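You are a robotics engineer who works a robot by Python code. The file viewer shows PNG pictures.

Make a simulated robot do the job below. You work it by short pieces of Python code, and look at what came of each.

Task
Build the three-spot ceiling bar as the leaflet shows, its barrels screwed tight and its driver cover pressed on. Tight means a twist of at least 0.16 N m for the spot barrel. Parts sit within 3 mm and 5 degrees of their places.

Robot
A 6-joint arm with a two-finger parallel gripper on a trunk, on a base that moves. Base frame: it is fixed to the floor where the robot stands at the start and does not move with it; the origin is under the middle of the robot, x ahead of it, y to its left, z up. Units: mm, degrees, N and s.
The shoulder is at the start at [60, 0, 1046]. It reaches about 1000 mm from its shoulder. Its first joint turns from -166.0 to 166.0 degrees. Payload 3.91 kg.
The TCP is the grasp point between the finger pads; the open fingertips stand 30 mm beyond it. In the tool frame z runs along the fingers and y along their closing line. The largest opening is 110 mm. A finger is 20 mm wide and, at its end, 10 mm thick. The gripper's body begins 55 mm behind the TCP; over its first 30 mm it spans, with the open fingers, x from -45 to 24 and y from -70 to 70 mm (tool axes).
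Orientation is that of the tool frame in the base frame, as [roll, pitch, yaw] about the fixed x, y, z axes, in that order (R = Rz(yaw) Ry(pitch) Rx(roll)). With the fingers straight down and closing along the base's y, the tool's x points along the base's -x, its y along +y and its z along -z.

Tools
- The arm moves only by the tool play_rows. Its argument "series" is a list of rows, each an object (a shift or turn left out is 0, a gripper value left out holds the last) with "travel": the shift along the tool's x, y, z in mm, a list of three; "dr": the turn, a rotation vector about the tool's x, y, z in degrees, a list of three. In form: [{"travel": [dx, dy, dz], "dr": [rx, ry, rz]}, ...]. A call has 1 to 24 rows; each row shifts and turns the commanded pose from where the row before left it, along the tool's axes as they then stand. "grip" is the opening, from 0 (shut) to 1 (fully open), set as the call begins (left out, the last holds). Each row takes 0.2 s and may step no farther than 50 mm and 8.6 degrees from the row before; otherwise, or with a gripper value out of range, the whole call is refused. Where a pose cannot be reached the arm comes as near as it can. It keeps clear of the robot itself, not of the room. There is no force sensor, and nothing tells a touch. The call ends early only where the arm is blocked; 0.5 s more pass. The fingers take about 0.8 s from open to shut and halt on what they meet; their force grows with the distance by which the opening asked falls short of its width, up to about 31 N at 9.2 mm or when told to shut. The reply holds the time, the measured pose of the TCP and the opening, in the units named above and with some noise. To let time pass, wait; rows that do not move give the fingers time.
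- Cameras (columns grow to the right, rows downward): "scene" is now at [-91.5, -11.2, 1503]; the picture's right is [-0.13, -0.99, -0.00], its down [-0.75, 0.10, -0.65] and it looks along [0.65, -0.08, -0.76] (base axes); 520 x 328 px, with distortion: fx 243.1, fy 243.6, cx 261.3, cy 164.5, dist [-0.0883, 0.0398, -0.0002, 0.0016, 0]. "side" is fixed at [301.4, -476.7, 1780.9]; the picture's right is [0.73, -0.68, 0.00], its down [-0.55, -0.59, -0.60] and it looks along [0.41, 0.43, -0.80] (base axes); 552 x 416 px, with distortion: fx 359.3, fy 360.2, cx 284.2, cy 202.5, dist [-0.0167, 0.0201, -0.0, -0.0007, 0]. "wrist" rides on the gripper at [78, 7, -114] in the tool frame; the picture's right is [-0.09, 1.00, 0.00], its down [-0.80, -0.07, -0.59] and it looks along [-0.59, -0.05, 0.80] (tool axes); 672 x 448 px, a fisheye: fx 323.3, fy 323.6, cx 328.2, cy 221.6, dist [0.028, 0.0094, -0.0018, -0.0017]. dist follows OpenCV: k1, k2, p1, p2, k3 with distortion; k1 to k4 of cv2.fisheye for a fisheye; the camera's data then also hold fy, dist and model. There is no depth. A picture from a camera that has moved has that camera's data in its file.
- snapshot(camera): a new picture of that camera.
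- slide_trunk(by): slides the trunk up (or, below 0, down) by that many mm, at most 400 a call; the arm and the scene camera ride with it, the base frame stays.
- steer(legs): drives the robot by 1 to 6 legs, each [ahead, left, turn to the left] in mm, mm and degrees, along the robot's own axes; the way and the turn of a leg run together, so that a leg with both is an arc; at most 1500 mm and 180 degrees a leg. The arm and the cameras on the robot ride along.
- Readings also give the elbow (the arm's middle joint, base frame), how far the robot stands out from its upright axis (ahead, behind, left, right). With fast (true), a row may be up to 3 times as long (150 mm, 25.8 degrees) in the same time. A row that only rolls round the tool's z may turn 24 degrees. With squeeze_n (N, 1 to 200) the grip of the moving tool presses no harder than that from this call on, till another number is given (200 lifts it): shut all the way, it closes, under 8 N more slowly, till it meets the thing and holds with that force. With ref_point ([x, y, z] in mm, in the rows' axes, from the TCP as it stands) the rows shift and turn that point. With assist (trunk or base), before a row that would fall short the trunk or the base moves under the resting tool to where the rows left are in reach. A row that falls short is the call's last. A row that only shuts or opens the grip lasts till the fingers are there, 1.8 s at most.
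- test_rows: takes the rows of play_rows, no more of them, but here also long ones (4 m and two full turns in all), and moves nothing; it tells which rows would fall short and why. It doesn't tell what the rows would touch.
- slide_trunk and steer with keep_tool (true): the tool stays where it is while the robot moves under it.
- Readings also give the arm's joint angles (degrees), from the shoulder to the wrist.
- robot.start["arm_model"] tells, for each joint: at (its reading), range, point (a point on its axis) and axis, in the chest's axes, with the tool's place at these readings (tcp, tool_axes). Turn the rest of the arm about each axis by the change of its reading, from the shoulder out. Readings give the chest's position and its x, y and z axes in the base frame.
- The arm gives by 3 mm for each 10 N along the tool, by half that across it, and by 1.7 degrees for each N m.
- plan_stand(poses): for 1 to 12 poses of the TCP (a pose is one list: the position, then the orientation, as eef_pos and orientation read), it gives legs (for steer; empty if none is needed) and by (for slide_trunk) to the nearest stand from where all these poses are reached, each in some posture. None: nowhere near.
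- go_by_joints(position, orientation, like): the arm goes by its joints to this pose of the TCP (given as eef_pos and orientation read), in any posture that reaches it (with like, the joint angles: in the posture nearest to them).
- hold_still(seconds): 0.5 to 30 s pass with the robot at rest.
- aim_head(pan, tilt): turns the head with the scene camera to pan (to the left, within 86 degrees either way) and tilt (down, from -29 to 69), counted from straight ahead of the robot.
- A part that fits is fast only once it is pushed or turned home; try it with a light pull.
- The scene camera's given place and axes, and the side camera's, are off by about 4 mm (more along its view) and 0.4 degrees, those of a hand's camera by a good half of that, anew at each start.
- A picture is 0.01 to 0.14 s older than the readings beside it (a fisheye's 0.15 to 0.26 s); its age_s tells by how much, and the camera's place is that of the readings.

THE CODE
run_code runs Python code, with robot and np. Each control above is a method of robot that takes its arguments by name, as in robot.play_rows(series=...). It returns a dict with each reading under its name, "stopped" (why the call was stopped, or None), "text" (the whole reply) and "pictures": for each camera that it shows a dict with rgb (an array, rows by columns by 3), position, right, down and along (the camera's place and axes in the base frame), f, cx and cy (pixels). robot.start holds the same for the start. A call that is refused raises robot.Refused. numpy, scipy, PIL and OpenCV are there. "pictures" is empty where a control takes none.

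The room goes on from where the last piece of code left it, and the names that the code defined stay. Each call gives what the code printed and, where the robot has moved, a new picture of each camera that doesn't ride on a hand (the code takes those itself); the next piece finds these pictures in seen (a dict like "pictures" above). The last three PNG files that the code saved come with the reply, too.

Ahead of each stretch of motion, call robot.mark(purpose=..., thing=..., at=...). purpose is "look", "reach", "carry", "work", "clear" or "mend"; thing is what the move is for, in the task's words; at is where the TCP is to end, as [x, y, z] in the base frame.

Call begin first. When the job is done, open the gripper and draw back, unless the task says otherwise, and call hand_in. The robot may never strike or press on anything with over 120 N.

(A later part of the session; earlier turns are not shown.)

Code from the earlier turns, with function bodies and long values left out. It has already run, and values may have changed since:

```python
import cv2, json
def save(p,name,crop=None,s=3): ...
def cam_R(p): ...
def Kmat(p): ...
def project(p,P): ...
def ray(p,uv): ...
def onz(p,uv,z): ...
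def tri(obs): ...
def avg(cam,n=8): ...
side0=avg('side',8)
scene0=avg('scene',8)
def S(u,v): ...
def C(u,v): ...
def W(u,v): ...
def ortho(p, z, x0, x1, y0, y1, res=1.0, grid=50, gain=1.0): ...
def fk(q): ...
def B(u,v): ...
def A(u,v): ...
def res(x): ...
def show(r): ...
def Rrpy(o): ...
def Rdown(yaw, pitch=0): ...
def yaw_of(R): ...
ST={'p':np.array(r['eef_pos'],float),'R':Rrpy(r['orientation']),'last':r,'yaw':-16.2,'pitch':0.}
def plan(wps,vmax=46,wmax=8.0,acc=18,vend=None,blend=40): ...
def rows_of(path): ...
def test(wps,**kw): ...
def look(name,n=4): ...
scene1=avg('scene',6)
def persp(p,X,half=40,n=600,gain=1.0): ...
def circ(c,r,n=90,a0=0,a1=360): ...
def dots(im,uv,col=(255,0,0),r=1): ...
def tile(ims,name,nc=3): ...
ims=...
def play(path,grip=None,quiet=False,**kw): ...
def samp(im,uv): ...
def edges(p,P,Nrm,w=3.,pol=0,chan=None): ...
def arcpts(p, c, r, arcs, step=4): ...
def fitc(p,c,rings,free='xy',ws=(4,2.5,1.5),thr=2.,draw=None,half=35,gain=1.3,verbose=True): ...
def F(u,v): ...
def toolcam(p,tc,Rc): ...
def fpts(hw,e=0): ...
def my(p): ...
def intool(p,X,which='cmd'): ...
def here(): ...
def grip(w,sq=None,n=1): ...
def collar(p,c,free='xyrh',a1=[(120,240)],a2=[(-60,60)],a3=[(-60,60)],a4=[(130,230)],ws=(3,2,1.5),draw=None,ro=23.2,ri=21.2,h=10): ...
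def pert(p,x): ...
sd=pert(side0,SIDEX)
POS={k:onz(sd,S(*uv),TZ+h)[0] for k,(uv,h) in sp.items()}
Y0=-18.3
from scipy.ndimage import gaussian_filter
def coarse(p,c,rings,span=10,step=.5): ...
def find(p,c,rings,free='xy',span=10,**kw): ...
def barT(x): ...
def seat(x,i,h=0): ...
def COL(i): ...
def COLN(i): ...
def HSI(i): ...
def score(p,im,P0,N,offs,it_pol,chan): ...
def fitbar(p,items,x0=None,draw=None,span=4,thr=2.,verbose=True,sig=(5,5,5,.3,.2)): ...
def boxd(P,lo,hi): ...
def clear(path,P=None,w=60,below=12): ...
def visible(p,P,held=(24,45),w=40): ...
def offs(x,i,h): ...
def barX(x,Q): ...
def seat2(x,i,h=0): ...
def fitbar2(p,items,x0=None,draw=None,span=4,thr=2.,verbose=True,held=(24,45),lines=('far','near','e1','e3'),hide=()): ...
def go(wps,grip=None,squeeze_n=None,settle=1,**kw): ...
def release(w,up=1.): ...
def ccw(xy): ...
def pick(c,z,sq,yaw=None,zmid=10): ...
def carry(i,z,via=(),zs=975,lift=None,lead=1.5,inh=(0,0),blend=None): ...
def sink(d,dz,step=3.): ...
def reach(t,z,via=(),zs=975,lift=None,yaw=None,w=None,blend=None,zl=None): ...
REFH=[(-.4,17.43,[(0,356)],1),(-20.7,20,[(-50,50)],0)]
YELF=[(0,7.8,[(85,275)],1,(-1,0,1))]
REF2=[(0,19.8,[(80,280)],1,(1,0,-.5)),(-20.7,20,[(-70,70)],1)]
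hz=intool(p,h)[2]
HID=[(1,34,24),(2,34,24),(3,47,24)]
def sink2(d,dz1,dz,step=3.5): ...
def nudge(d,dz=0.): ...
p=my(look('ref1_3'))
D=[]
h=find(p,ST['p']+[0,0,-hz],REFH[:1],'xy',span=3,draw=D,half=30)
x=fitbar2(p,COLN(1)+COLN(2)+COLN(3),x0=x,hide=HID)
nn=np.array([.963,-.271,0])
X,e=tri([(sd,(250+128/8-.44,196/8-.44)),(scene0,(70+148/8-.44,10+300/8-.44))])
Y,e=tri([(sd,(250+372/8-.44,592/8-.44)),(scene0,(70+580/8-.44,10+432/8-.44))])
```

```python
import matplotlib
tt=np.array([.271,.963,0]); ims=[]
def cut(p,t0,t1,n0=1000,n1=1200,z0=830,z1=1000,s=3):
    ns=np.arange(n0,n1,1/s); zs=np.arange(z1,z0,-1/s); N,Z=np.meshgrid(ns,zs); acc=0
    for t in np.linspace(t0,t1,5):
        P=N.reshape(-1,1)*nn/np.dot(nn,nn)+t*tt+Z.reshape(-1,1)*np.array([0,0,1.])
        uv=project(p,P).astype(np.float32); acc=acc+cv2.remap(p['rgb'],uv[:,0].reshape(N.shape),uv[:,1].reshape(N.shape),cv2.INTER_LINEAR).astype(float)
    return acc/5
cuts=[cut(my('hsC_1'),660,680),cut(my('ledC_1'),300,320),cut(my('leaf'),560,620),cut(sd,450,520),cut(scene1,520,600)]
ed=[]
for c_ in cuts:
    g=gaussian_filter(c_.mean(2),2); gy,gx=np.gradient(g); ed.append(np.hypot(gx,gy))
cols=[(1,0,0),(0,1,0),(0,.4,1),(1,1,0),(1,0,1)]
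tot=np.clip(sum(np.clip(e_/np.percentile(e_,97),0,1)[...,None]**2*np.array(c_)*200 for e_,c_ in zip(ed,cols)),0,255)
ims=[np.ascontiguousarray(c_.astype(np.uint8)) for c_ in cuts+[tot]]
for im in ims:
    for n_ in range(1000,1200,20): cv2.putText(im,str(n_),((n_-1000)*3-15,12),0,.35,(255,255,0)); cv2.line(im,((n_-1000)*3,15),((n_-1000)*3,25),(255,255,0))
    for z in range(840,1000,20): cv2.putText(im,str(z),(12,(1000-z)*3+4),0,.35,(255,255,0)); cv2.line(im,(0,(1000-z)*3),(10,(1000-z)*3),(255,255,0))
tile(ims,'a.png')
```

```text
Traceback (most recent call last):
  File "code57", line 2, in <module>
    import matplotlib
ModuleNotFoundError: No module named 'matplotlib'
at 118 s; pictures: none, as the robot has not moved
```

```python
tt=np.array([.271,.963,0]); ims=[]
def cut(p,t0,t1,n0=1000,n1=1200,z0=830,z1=1000,s=3):
    ns=np.arange(n0,n1,1/s); zs=np.arange(z1,z0,-1/s); N,Z=np.meshgrid(ns,zs); acc=0
    for t in np.linspace(t0,t1,5):
        P=N.reshape(-1,1)*nn/np.dot(nn,nn)+t*tt+Z.reshape(-1,1)*np.array([0,0,1.])
        uv=project(p,P).astype(np.float32); acc=acc+cv2.remap(p['rgb'],uv[:,0].reshape(N.shape),uv[:,1].reshape(N.shape),cv2.INTER_LINEAR).astype(float)
    return acc/5
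cuts=[cut(my('hsC_1'),700,720),cut(my('ledC_1'),270,300),cut(my('leaf'),560,620),cut(sd,450,520),cut(scene1,520,600)]
ed=[]
for c_ in cuts:
    g=gaussian_filter(c_.mean(2),2); gy,gx=np.gradient(g); ed.append(np.hypot(gx,gy))
cols=[(1,0,0),(0,1,0),(0,.4,1),(1,1,0),(1,0,1)]
tot=np.clip(sum(np.clip(e_/np.percentile(e_,97),0,1)[...,None]**2*np.array(c_)*200 for e_,c_ in zip(ed,cols)),0,255)
ims=[np.ascontiguousarray(c_.astype(np.uint8)) for c_ in cuts+[tot]]
for im in ims:
    for n_ in range(1000,1200,20): cv2.putText(im,str(n_),((n_-1000)*3-15,12),0,.35,(255,255,0)); cv2.line(im,((n_-1000)*3,15),((n_-1000)*3,25),(255,255,0))
    for z in range(840,1000,20): cv2.putText(im,str(z),(12,(1000-z)*3+4),0,.35,(255,255,0)); cv2.line(im,(0,(1000-z)*3),(10,(1000-z)*3),(255,255,0))
tile(ims,'a.png')
```

```text
at 118 s; pictures: a.png
```

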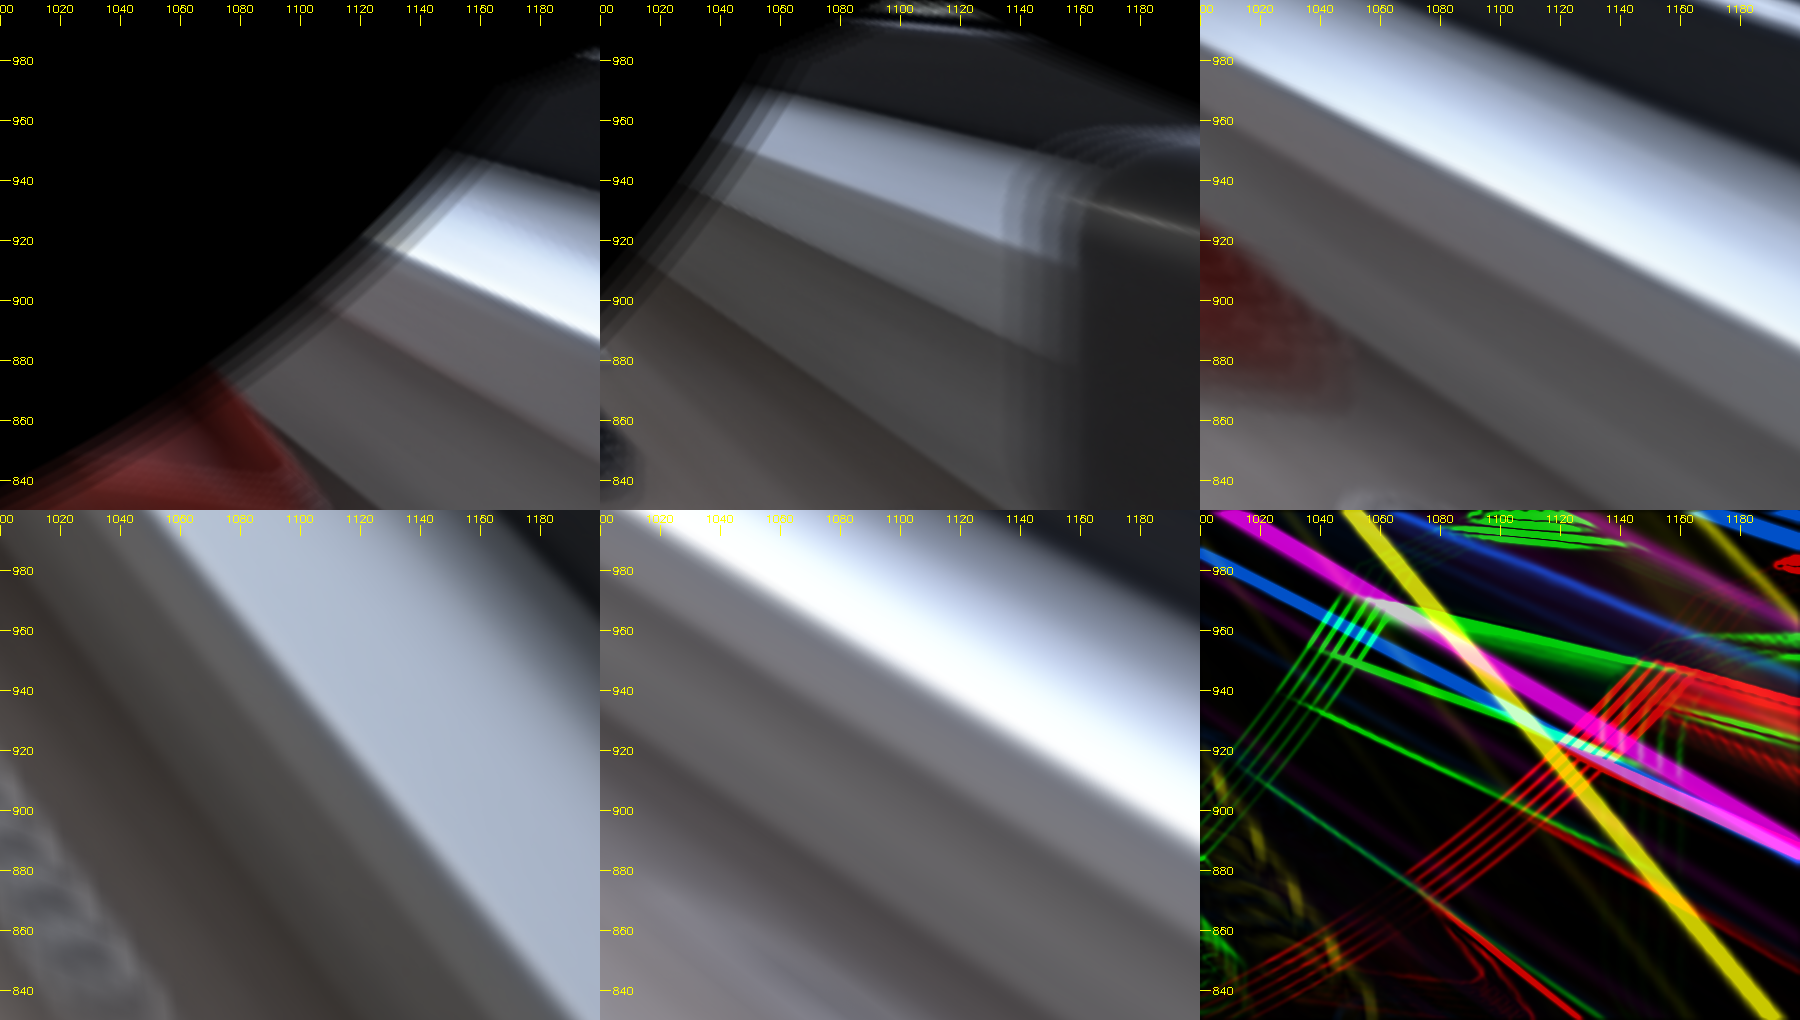

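```python
robot.mark(purpose='clear',thing='reflector 2',at=[646,-103,960])
release(60,.8)
t=np.array([1116,84.])
robot.mark(purpose='reach',thing='reflector 3',at=[t[0],t[1],885])
reach(t,912,via=[(860,70,985,Y0,0)],zs=978,zl=965)
p=my(look('refB_1')); save(p['rgb'][::-1,::-1],'w.png',s=2); D=[]
c=find(p,(t[0],t[1],868),REF2,'xyz',draw=D,half=30)
tile(D,'a.png',1)
```

```text
t 119.0 n 3 cmd [ 645.6 -102.7  918.   -18.3    0. ] err [-0.7  1.5 -0.1] [ 0.  -0.   0.2] w 60.5 q [23.3, 34.4, 0.0, 104.9, 0.1, 40.8, -21.5] chest [321.7, 217.9, 1045.3] stop None
leaflet clearance (np.float64(62.8), 'body2', array([950.,  75., 978.]))
t 123.0 n 17 cmd [1116.    84.   912.   -18.3    0. ] err [ 1.1 -0.3  0.2] [0.03 0.09 0.2 ] w 60.5 q [-12.1, 72.4, 0.0, 26.4, 0.1, 81.2, 13.9] chest [323.5, 220.1, 1045.1] stop None
fit [1116.42   84.99  866.84] r [19.8 20. ] dz [  0.  -20.7] med 0.42 n 55
at 123 s; pictures: scene, side, w.png, a.png
```

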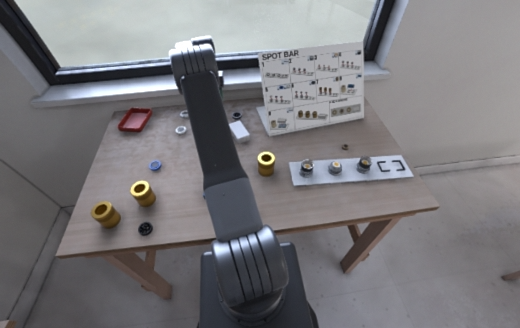

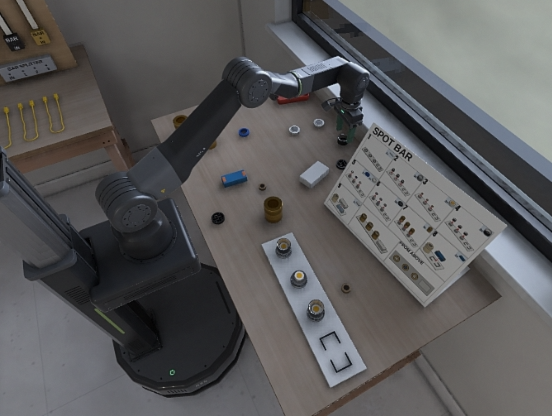

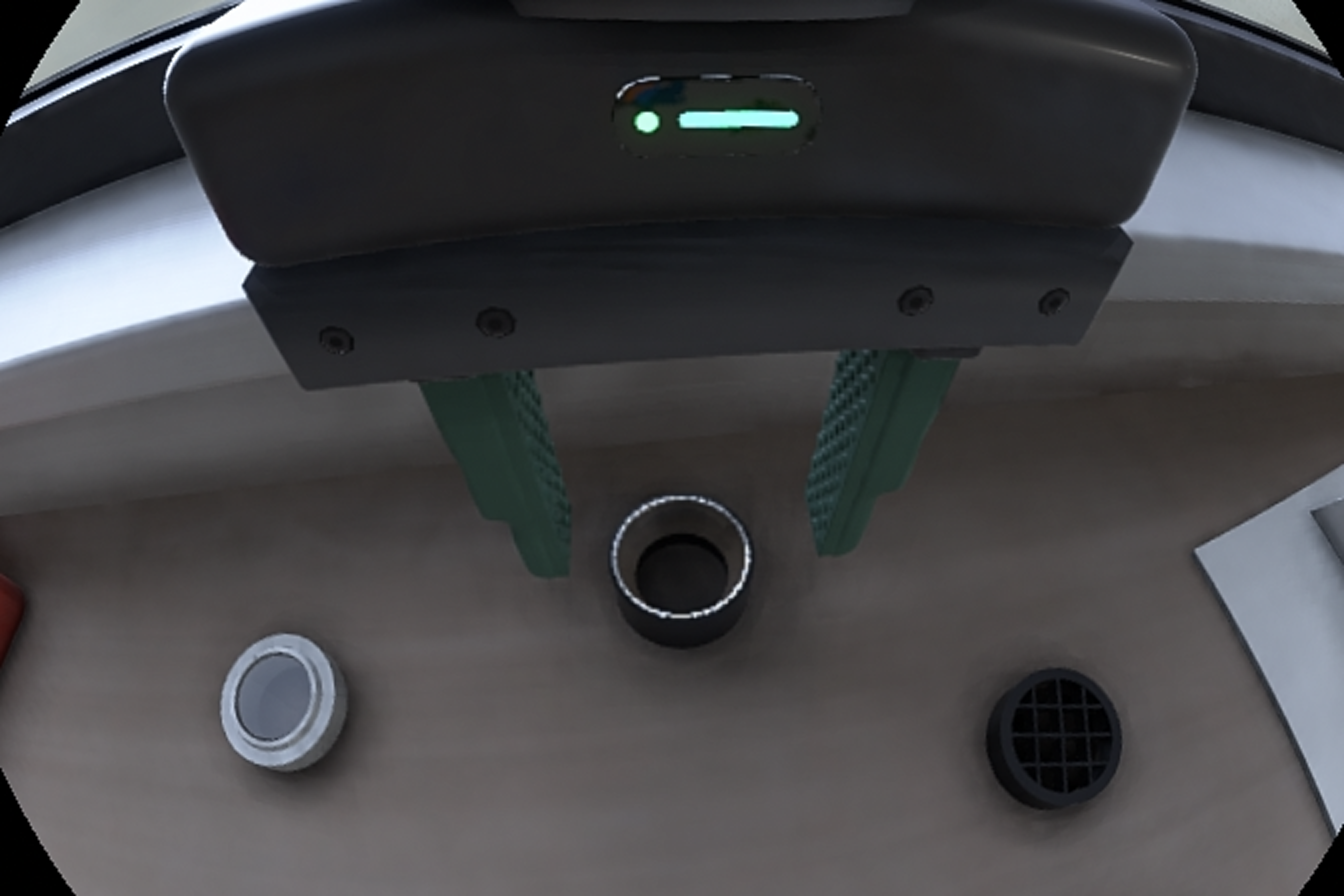

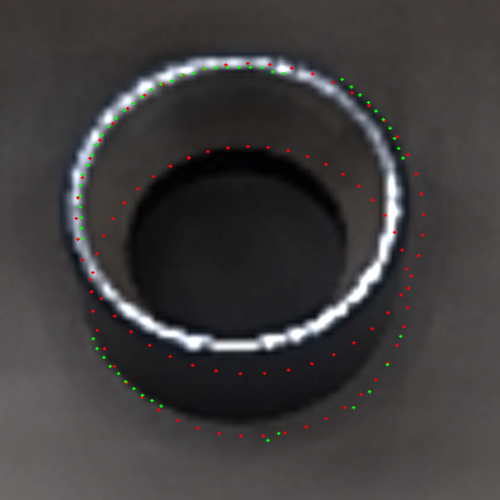

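```python
D=[]
c=find(p,(t[0],t[1],867.3),[(-.4,17.43,[(0,356)],1),(-20.7,20,[(-60,60)],1)],'xyz',draw=D,half=30)
assert abs(c[2]-867.3)<2.5
POS['lensB']=onz(p,F(276,699),858)[0]; POS['louvC']=onz(p,F(1066,735),858)[0]; print(POS['lensB'],POS['louvC'])
pick(c,884.5,20)
p=my(look('refB_2'))
h=find(p,ST['p']+[0,0,-17],[(-.4,17.43,[(0,356)],1),(-20.7,20,[(-50,50)],1)],'xyz',span=3); hz=intool(p,h)[2]; print(intool(p,h))
robot.mark(purpose='carry',thing='reflector 3',at=[614,-197,916])
carry(2,929,via=[(800,60,990,Y0,0)],zs=980,lift=965,lead=0)
p=my(look('ref2_1'))
h=find(p,ST['p']+[0,0,-hz],REFH[:1],'xy',span=3); print(intool(p,h))
HID=[(1,47,24),(2,34,24),(3,47,24)]
x=fitbar2(p,COLN(1)+COLN(2)+COLN(3),hide=HID); d,hh=offs(x,2,h)
l=find(p,seat2(x,2,33.2),YELF,'xy',span=2.5,draw=D,half=30); e=l-seat2(x,2,33.2); print('LED off seat',e)
D.append(persp(p,seat2(x,1,30),35,500,1.3)[0])
tile(D,'a.png')
```

```text
fit [1118.     86.16  868.68] r [17.43 20.  ] dz [ -0.4 -20.7] med 0.19 n 121
[1120.95714123  211.19980015  858.        ] [1025.22130857    9.7985243   858.        ]
t 124.1 n 3 cmd [1118.    86.2  884.5  -18.3    0. ] err [1.5 0.6 1.7] [ 0.  -0.   0.2] w 60.5 q [-12.3, 74.2, 0.0, 26.9, 0.1, 78.8, 14.1] chest [323.5, 220.1, 1045.1] stop None
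t 125.6 n 1 cmd [1118.    86.2  884.5  -18.3    0. ] err [1.5 0.6 1.9] [0.12 0.38 0.2 ] w 38.3 q [-12.3, 74.4, 0.0, 26.5, 0.0, 79.3, 14.2] chest [323.5, 220.1, 1045.1] stop None
fit [1118.73   86.2   868.65] r [17.43 20.  ] dz [ -0.4 -20.7] med 0.2 n 116
[-0.68365214  0.2669904  15.84516334]
t 130.3 n 20 cmd [ 613.4 -197.4  929.   -18.3    0. ] err [-0.8  0.5  1.4] [0.22 0.35 0.2 ] w 38.3 q [35.2, 38.0, 0.0, 94.4, -0.2, 47.8, -33.1] chest [320.4, 217.8, 1046.1] stop None
fit [ 614.1  -197.34  913.15] r [17.43] dz [-0.4] med 0.2 n 90
[-0.64571241  0.31637704 15.84516334]
bar [614.87, -196.09, 854.22, 18.78, -0.32, 0.51] res [((1, 0, 23.2), 0.29, 31), ((2, 0, 23.2), -0.26, 28), ((3, 0, 23.2), 0.33, 28), ('far', -0.05, 40), ('near', -0.06, 94), ('e1', 0.6, 12), ('e3', 0.3, 13)]
offset [1.38 1.39] height over bar 58.94
fit [ 615.69 -195.4   887.41] r [7.8] dz [0.] med 0.1 n 48
LED off seat [0.4759751  0.61029018 0.        ]
at 130 s; pictures: scene, side, a.png
```

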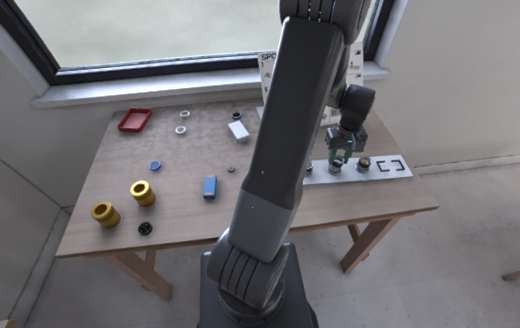

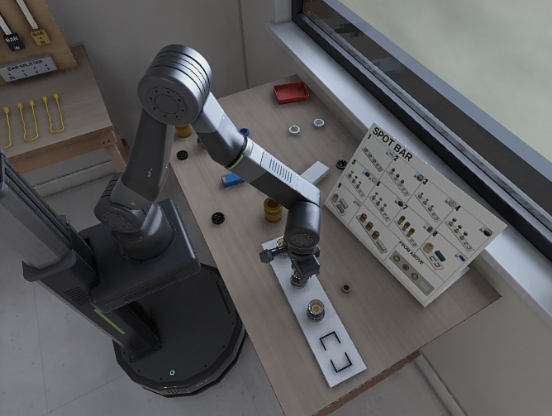

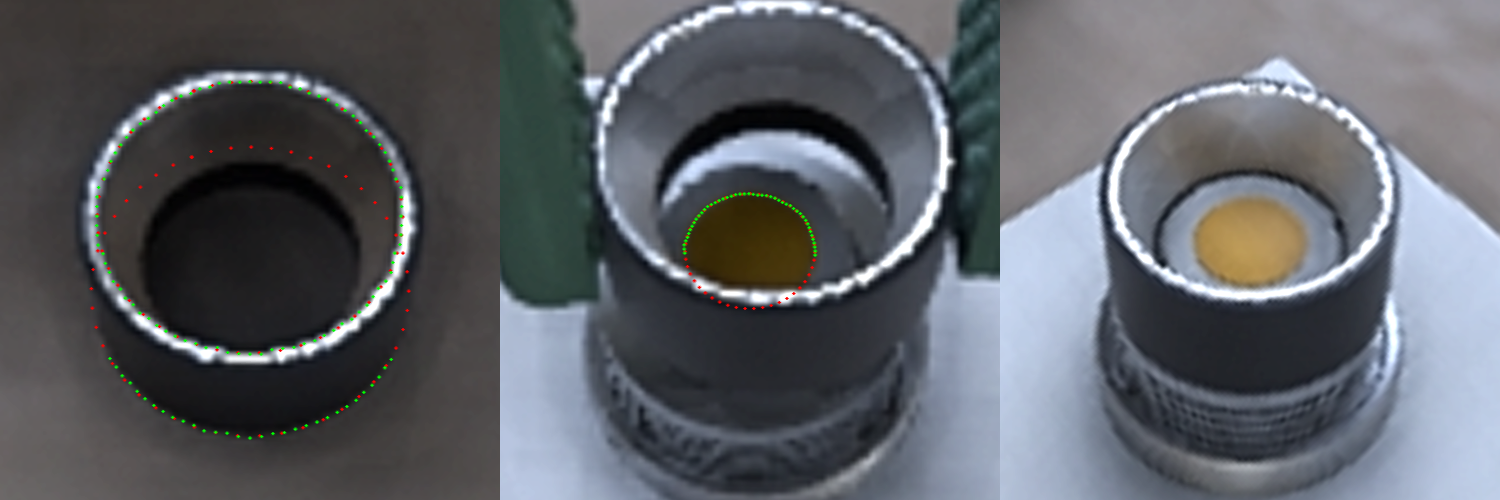

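```python
DRIFT=np.array([.85,1.3])
sink2(d+.3*e[:2]-DRIFT,2.5,hh-46.0)
p=my(look('ref2_2')); D=[]
h=find(p,ST['p']+[0,0,-hz],REFH[:1],'xy',span=3,draw=D,half=30); print(intool(p,h))
x=fitbar2(p,COLN(1)+COLN(2)+COLN(3),x0=x,hide=HID); d,hh=offs(x,2,h); BARX=x.copy()
tile(D,'a.png',1)
```

```text
t 131.6 n 6 cmd [ 614.1 -197.2  916.1  -18.3    0. ] err [0.7 0.9 0. ] [0.28 0.22 0.2 ] w 38.3 q [35.0, 39.6, 0.0, 94.7, -0.2, 46.0, -33.0] chest [320.4, 217.7, 1046.1] stop None
fit [ 614.77 -197.06  900.22] r [17.43] dz [-0.4] med 0.2 n 90
[-0.63955022  0.32057898 15.84516334]
bar [613.37, -196.8, 853.18, 18.77, -0.32, 0.57] res [((1, 0, 23.2), 0.32, 31), ((2, 0, 23.2), -0.22, 28), ((3, 0, 23.2), 0.21, 28), ('far', 0.0, 40), ('near', -0.07, 85), ('e1', 1.13, 12), ('e3', 0.4, 9)]
offset [-0.87  0.36] height over bar 47.04
at 132 s; pictures: scene, side, a.png
```

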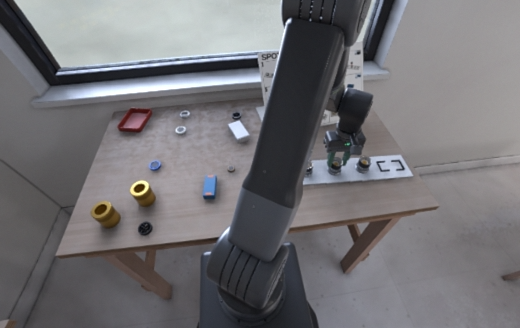

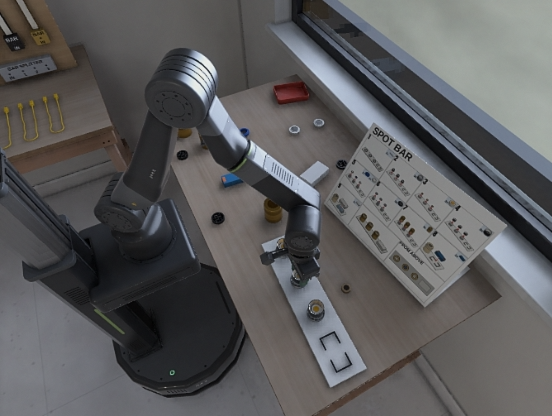

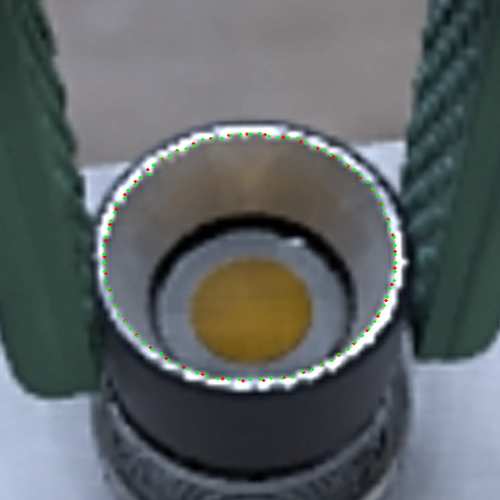

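```python
nudge([-.7,.3],-1.2)
robot.mark(purpose='clear',thing='reflector 3',at=[614,-197,960])
release(60,.8)
p=my(look('ref2_3')); D=[]
HID=[(i,47,24) for i in (1,2,3)]
x=fitbar2(p,COLN(1)+COLN(2)+COLN(3),x0=x,hide=HID,held=(0,36)); BARX=x.copy()
for i in (1,2,3):
    h=find(p,seat2(x,i,46),[(-.4,17.43,[(0,356)],1)],'xy',span=3,draw=D,half=30); offs(x,i,h)
t=np.array([1026.,243])
robot.mark(purpose='reach',thing='white lens 1',at=[t[0],t[1],882])
reach(t,900,zs=980,zl=955)
p=my(look('lensA_1')); save(p['rgb'][::-1,::-1],'w.png',s=2)
D.append(persp(p,(t[0],t[1],853),30,500,1.2)[0])
D.append(persp(p,(1121,210,853),30,500,1.2)[0])
tile(D,'a.png')
```

```text
t 132.3 n 3 cmd [ 613.4 -196.9  914.9  -18.3    0. ] err [1.1 0.3 1.5] [0.16 0.16 0.2 ] w 38.3 q [35.1, 39.5, 0.0, 94.9, -0.2, 45.7, -33.1] chest [320.4, 217.8, 1046.2] stop None
t 133.5 n 3 cmd [ 613.4 -196.9  915.7  -18.3    0. ] err [ 0.8 -0.6 -0.2] [0.28 0.22 0.2 ] w 60.4 q [35.1, 39.6, 0.0, 94.7, -0.2, 45.9, -33.1] chest [320.4, 217.8, 1046.1] stop None
bar [613.6, -196.12, 855.37, 18.81, -0.39, 0.58] res [((1, 0, 23.2), 0.26, 30), ((2, 0, 23.2), -0.27, 29), ((3, 0, 23.2), 0.3, 26), ('far', 0.0, 37), ('near', -0.06, 88), ('e1', 0.88, 12), ('e3', 0.54, 8)]
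fit [ 644.77 -102.29  900.68] r [17.43] dz [-0.4] med 0.22 n 88
offset [1.61 0.98] height over bar 46.0
fit [ 613.34 -195.75  901.36] r [17.43] dz [-0.4] med 0.18 n 90
offset [ 0.8  -0.22] height over bar 46.0
fit [ 582.93 -288.46  902.04] r [17.43] dz [-0.4] med 0.49 n 57
offset [-1.02 -2.17] height over bar 46.0
leaflet clearance (np.float64(72.8), 'fing', array([833.,  37., 967.]))
t 138.1 n 19 cmd [1026.   243.   900.   -18.3    0. ] err [-0.5  0.9  0. ] [0.19 0.25 0.2 ] w 60.4 q [-25.6, 58.9, 0.0, 57.3, 0.1, 63.9, 27.5] chest [323.3, 219.1, 1044.8] stop None
at 138 s; pictures: scene, side, w.png, a.png
```

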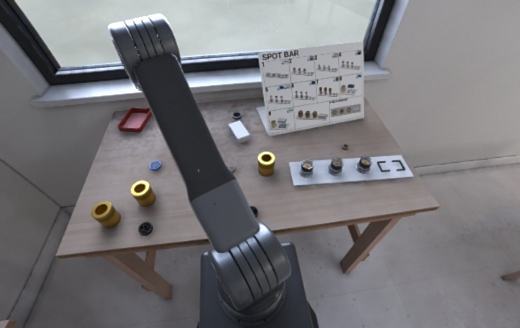

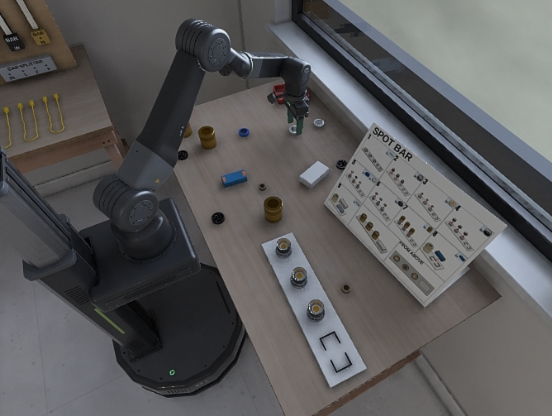

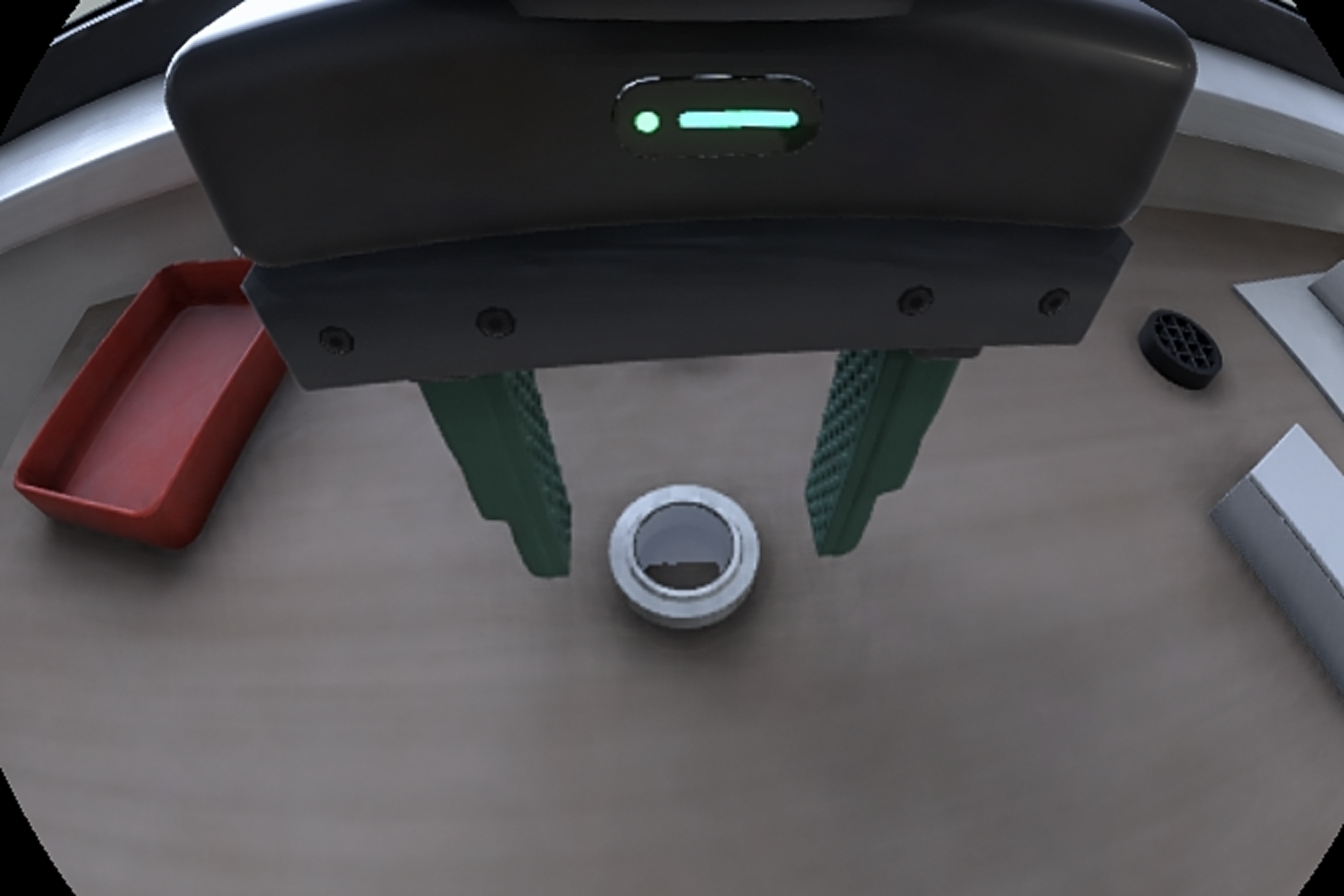

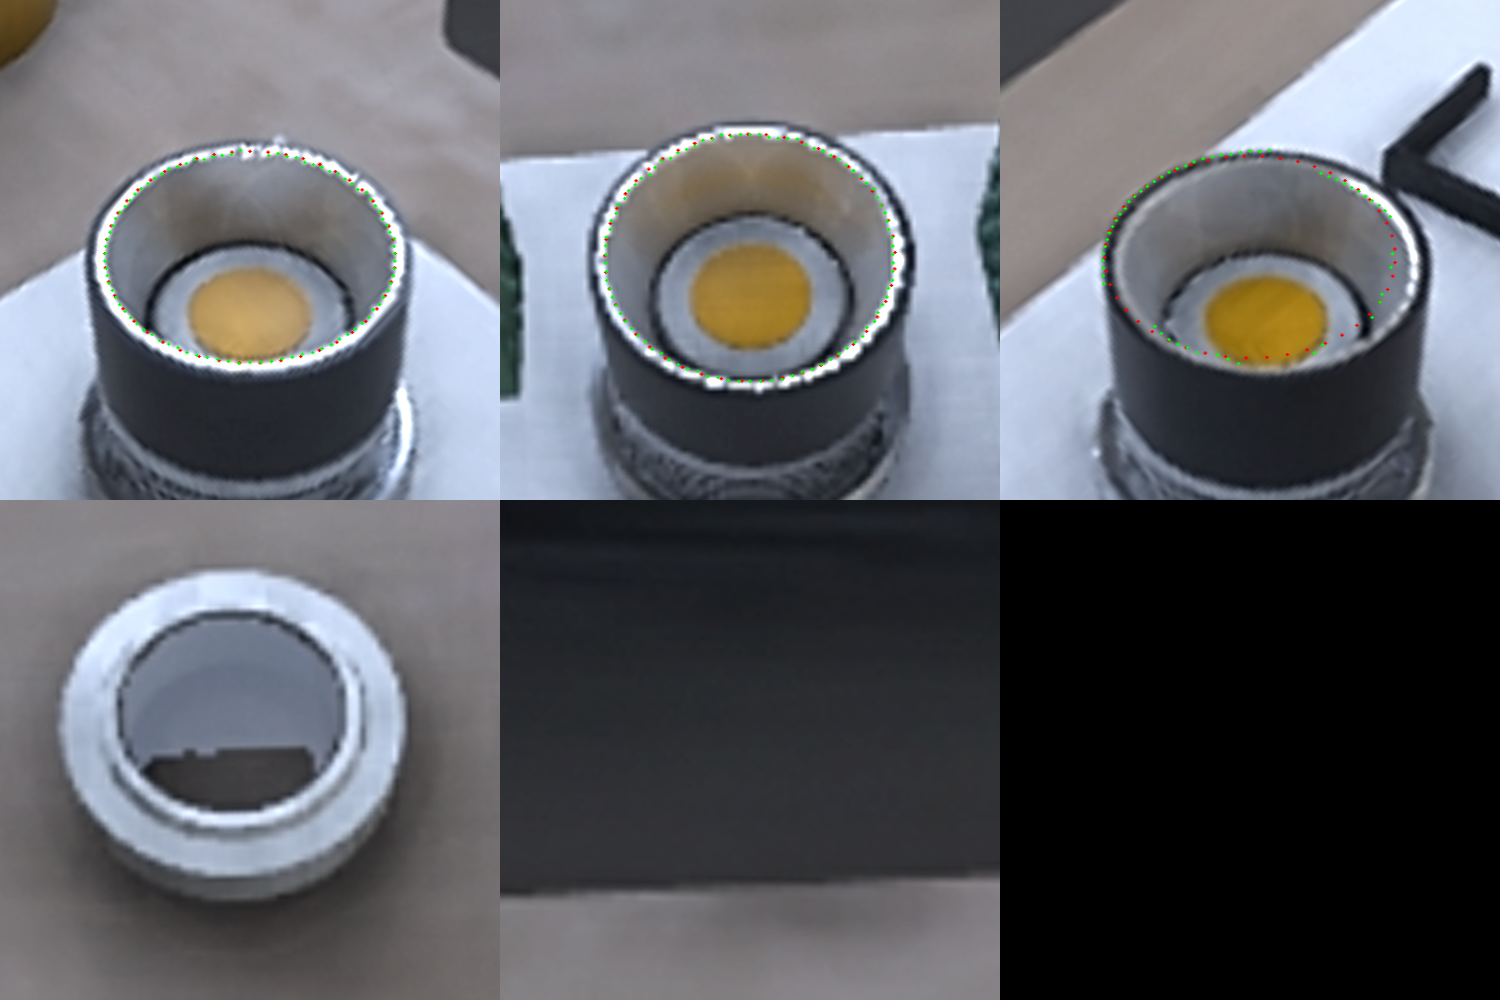

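```python
D=[]
LEN=[(0,19.8,[(80,280)],-1,(-.3,0,1))]
c=find(p,(1027,244,855),LEN+[(-7,20,[(-60,60)],-1,(-.3,0,1))],'xyzh',draw=D,half=30)
c2=fitc(p,c,[(0,19.8,[(80,280)],-1,(-.3,0,1)),(2,13.5,[(0,356)],1),(0,19.6,[(-60,60)],-1)],'xyrh',ws=(2,1.5),draw=D,half=30)
D.append(persp(my('hsB_3'),(881,365,853),30,500,1.2)[0])
D.append(persp(my('refA_2'),(881,365,853),30,500,1.2)[0])
D.append(persp(my('s1_3'),(1026,243,853),30,500,1.2)[0])
D.append(persp(my('hsC_1'),(1025,241,853),30,500,1.2)[0])
tile(D,'a.png')
```

```text
fit [1027.25  244.62  860.95] r [19.8 20. ] dz [0.   0.55] med 0.11 n 82
fit [1027.18  244.71  860.95] r [19.87 13.26 19.82] dz [0.   2.12 0.26] med 0.1 n 172
at 138 s; pictures: a.png
```

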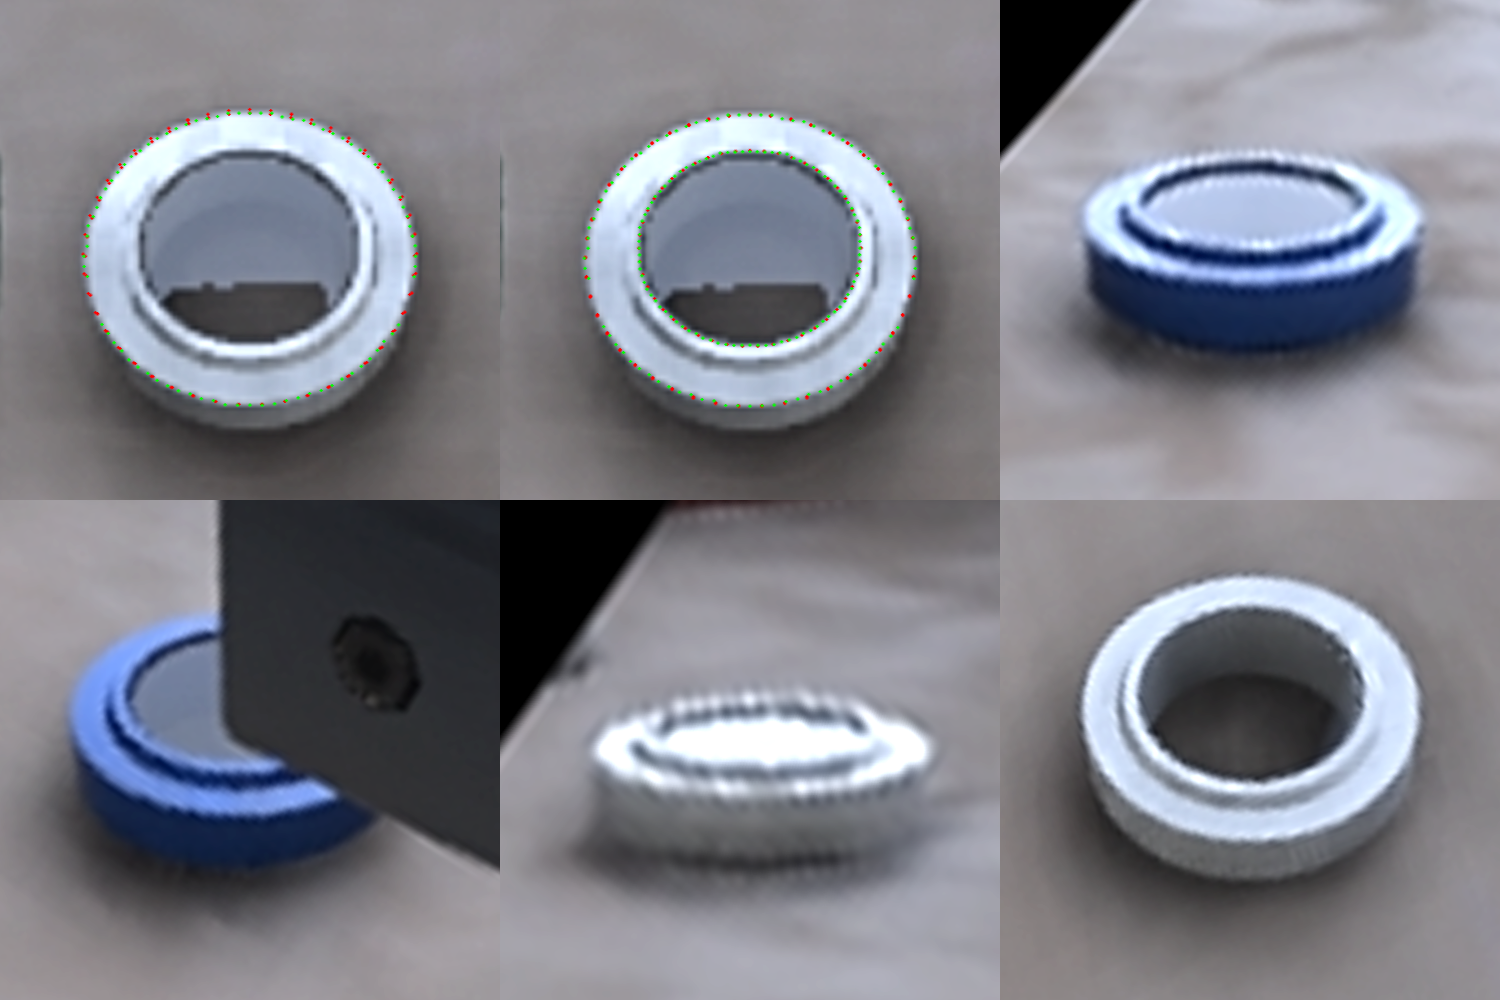

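```python
LENS=[(0,19.87,[(80,280)],-1,(-.3,0,1)),(2.1,13.26,[(0,356)],1)]
c3=fitc(p,c2,LENS+[(-8,19.9,[(-50,50)],-1)],'xyh',ws=(1.5,1.5))
pick(c2,883.6,20)
p=my(look('lensA_2')); D=[]
LENH=[(0,19.87,[(130,230)],-1,(-.3,0,1)),(2.1,13.26,[(0,356)],1),(0,19.75,[(-50,50)],-1)]
h=find(p,ST['p']+[0,0,-22.7],LENH,'xyz',span=3,draw=D,half=30); hz=intool(p,h)[2]; print(intool(p,h))
robot.mark(purpose='carry',thing='white lens 1',at=[645,-102,931])
carry(1,939,zs=985,lift=960,lead=0,via=[(780,50,985,Y0,0)],blend=[40,90,35])
p=my(look('lens1_1'))
h=find(p,ST['p']+[0,0,-hz],LENH[1:2],'xy',span=3,draw=D,half=30); print(intool(p,h))
x=fitbar2(p,COLN(1)+COLN(2)+COLN(3),hide=HID); d,hh=offs(x,1,h)
D.append(persp(p,seat2(x,1,44),32,500,1.3)[0])
tile(D,'a.png')
```

```text
fit [1027.18  244.7   860.95] r [19.87 13.26 19.9 ] dz [ 0.    2.13 -7.15] med 0.1 n 166
t 139.0 n 3 cmd [1027.2  244.7  883.6  -18.3    0. ] err [ 0.2  0.2 -0.6] [0.19 0.25 0.2 ] w 60.4 q [-25.7, 60.4, 0.0, 57.2, 0.1, 62.5, 27.6] chest [323.4, 219.1, 1044.8] stop None
t 140.6 n 1 cmd [1027.2  244.7  883.6  -18.3    0. ] err [ 0.1 -0.2 -1.1] [-0.03 -0.09  0.1 ] w 38.7 q [-25.7, 60.3, 0.0, 57.5, 0.0, 62.1, 27.6] chest [323.4, 219.1, 1044.8] stop None
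fit [1026.89  244.98  861.15] r [19.87 13.26 19.75] dz [0.  2.1 0. ] med 0.11 n 142
[ 0.36159465  0.16933514 22.44764307]
t 144.9 n 18 cmd [ 646.1 -101.4  939.   -18.3    0. ] err [-0.6 -0.4  0.5] [ 0.06 -0.13  0.1 ] w 38.7 q [23.3, 31.6, 0.0, 104.2, 0.1, 44.2, -21.5] chest [322.8, 219.2, 1044.7] stop None
fit [ 645.93 -101.11  916.55] r [13.26] dz [2.1] med 0.1 n 90
[ 0.27634841  0.19565901 22.44764307]
bar [614.58, -194.79, 854.9, 18.75, -0.48, 0.97] res [((1, 0, 23.2), -0.13, 28), ((2, 0, 23.2), 0.09, 28), ((3, 0, 23.2), 0.15, 28), ('far', 0.08, 43), ('near', -0.03, 74), ('e1', 0.09, 17)]
offset [1.95 1.17] height over bar 62.49
at 145 s; pictures: scene, side, a.png
```

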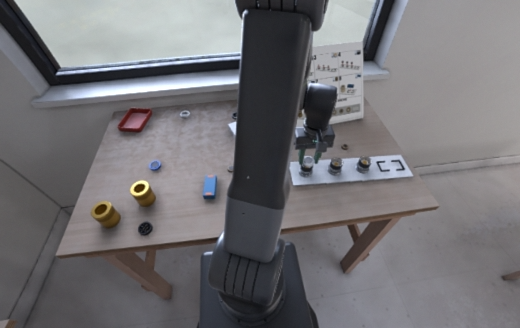

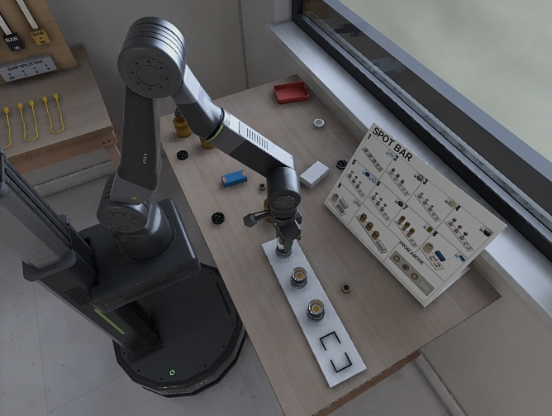

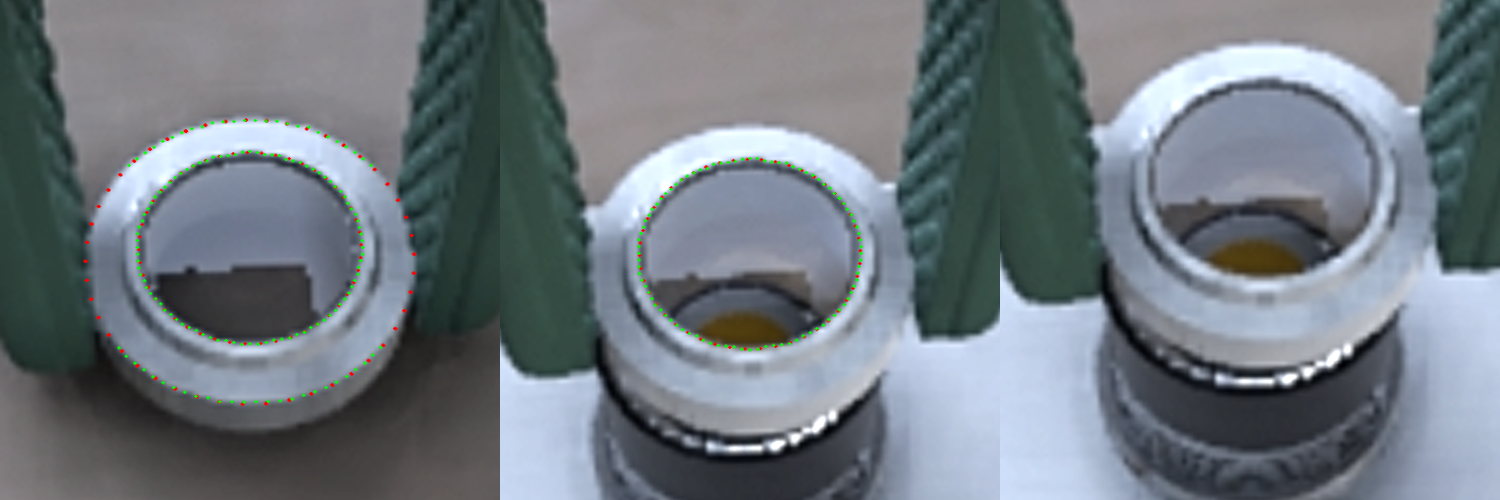

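```python
sink2(d-np.array([.95,1.2]),3,hh-52.4)
p=my(look('lens1_2')); D=[]
h=find(p,ST['p']+[0,0,-hz],LENH[1:2],'xy',span=3,draw=D,half=34); print(intool(p,h))
x=fitbar2(p,COLN(1)+COLN(2)+COLN(3),x0=x,hide=HID); d,hh=offs(x,1,h); BARX=x.copy()
D.append(persp(p,seat2(x,1,40),32,500,1.3)[0])
tile(D,'a.png',2)
```

```text
t 146.2 n 6 cmd [ 647.1 -101.4  928.9  -18.3    0. ] err [-0.4  0.   2.8] [-0.06 -0.19  0.1 ] w 38.7 q [23.1, 32.8, 0.0, 104.4, 0.1, 42.7, -21.2] chest [322.6, 219.4, 1044.9] stop None
fit [ 646.95 -101.14  906.46] r [13.26] dz [2.1] med 0.11 n 90
[ 0.25528369  0.19881315 22.44764307]
bar [613.2, -196.65, 853.77, 18.74, -0.36, 0.98] res [((1, 0, 23.2), -0.15, 30), ((2, 0, 23.2), 0.11, 28), ((3, 0, 23.2), 0.05, 28), ('far', 0.02, 37), ('near', -0.13, 68), ('e1', 0.17, 16)]
offset [-0.66 -0.78] height over bar 53.33
at 146 s; pictures: scene, side, a.png
```

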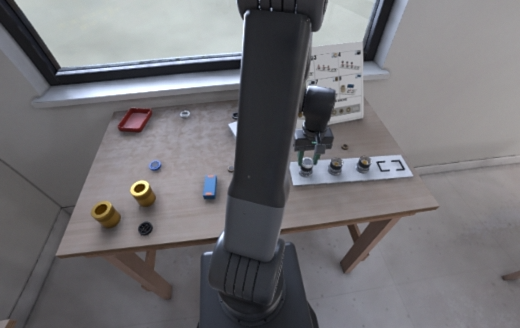

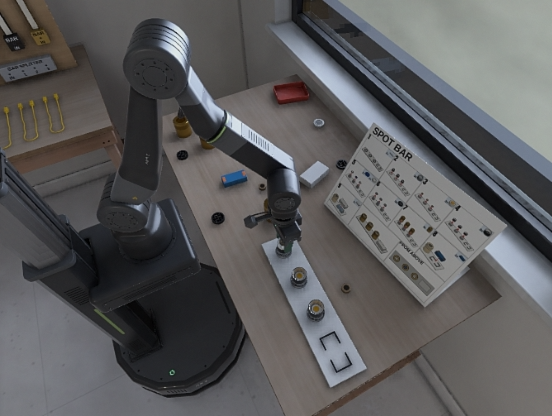

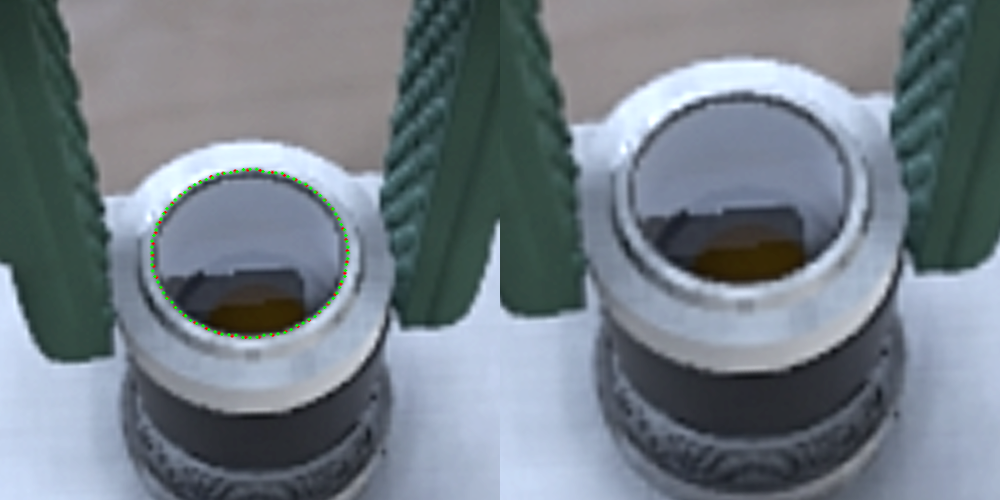

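```python
nudge([-.6,-.7],0)
robot.mark(purpose='clear',thing='white lens 1',at=[646,-102,975])
release(60,.8)
p=my(look('lens1_3')); D=[]
HID=[(1,56,24),(2,47,24),(3,47,24)]
x=fitbar2(p,COLN(1)+COLN(2)+COLN(3),x0=x,hide=HID,held=(0,36)); BARX=x.copy()
h=find(p,seat2(x,1,52.8),[(2.1,13.26,[(0,356)],1),(-7.15,19.9,[(-50,50)],-1)],'xyz',span=3,draw=D,half=30); offs(x,1,h)
t=POS['blue']+[1,1,0]
robot.mark(purpose='reach',thing='blue lens',at=[t[0],t[1],883])
reach(t,900,zs=985,zl=962)
p=my(look('blue_1')); save(p['rgb'][::-1,::-1],'w.png',s=2)
BLU=[(0,19.87,[(80,280)],1,(1,0,-1)),(2.1,13.26,[(0,356)],-1,(1,0,-1)),(-7.4,19.9,[(-50,50)],1,(1,0,-1))]
c=find(p,(t[0],t[1],860),BLU,'xyz',draw=D,half=30)
tile(D,'a.png',2)
```

```text
t 146.9 n 3 cmd [ 646.5 -102.1  928.9  -18.3    0. ] err [0.2 0.6 2.8] [-0.06 -0.19  0.1 ] w 38.7 q [23.1, 32.8, 0.0, 104.4, 0.1, 42.7, -21.3] chest [322.6, 219.4, 1044.8] stop None
t 148.1 n 3 cmd [ 646.5 -102.1  929.7  -18.3    0. ] err [-1.5  0.4  2.1] [ 0.03 -0.22  0.1 ] w 59.6 q [23.3, 32.8, 0.0, 104.4, 0.1, 42.8, -21.4] chest [322.7, 219.2, 1044.7] stop None
bar [613.29, -196.77, 855.85, 18.73, -0.37, 0.99] res [((1, 0, 23.2), -0.09, 30), ((2, 0, 23.2), 0.1, 27), ((3, 0, 23.2), 0.09, 27), ('far', 0.02, 34), ('near', -0.1, 70), ('e1', 0.19, 13)]
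fit [ 646.63 -101.2   908.9 ] r [13.26 19.9 ] dz [ 2.1  -7.15] med 0.11 n 116
offset [-0.25 -0.83] height over bar 53.7
leaflet clearance (np.float64(164.8), 'fing', array([727.,  58., 977.]))
t 152.3 n 17 cmd [882.6 366.5 900.  -18.3   0. ] err [-2.   0.4  2.6] [-0.03 -0.09  0.1 ] w 59.6 q [-41.4, 46.7, 0.0, 83.3, 0.0, 49.9, 43.4] chest [321.9, 219.9, 1046.5] stop None
fit [881.81 366.17 858.65] r [19.87 13.26 19.9 ] dz [ 0.   2.1 -7.4] med 0.1 n 162
at 152 s; pictures: scene, side, w.png, a.png
```

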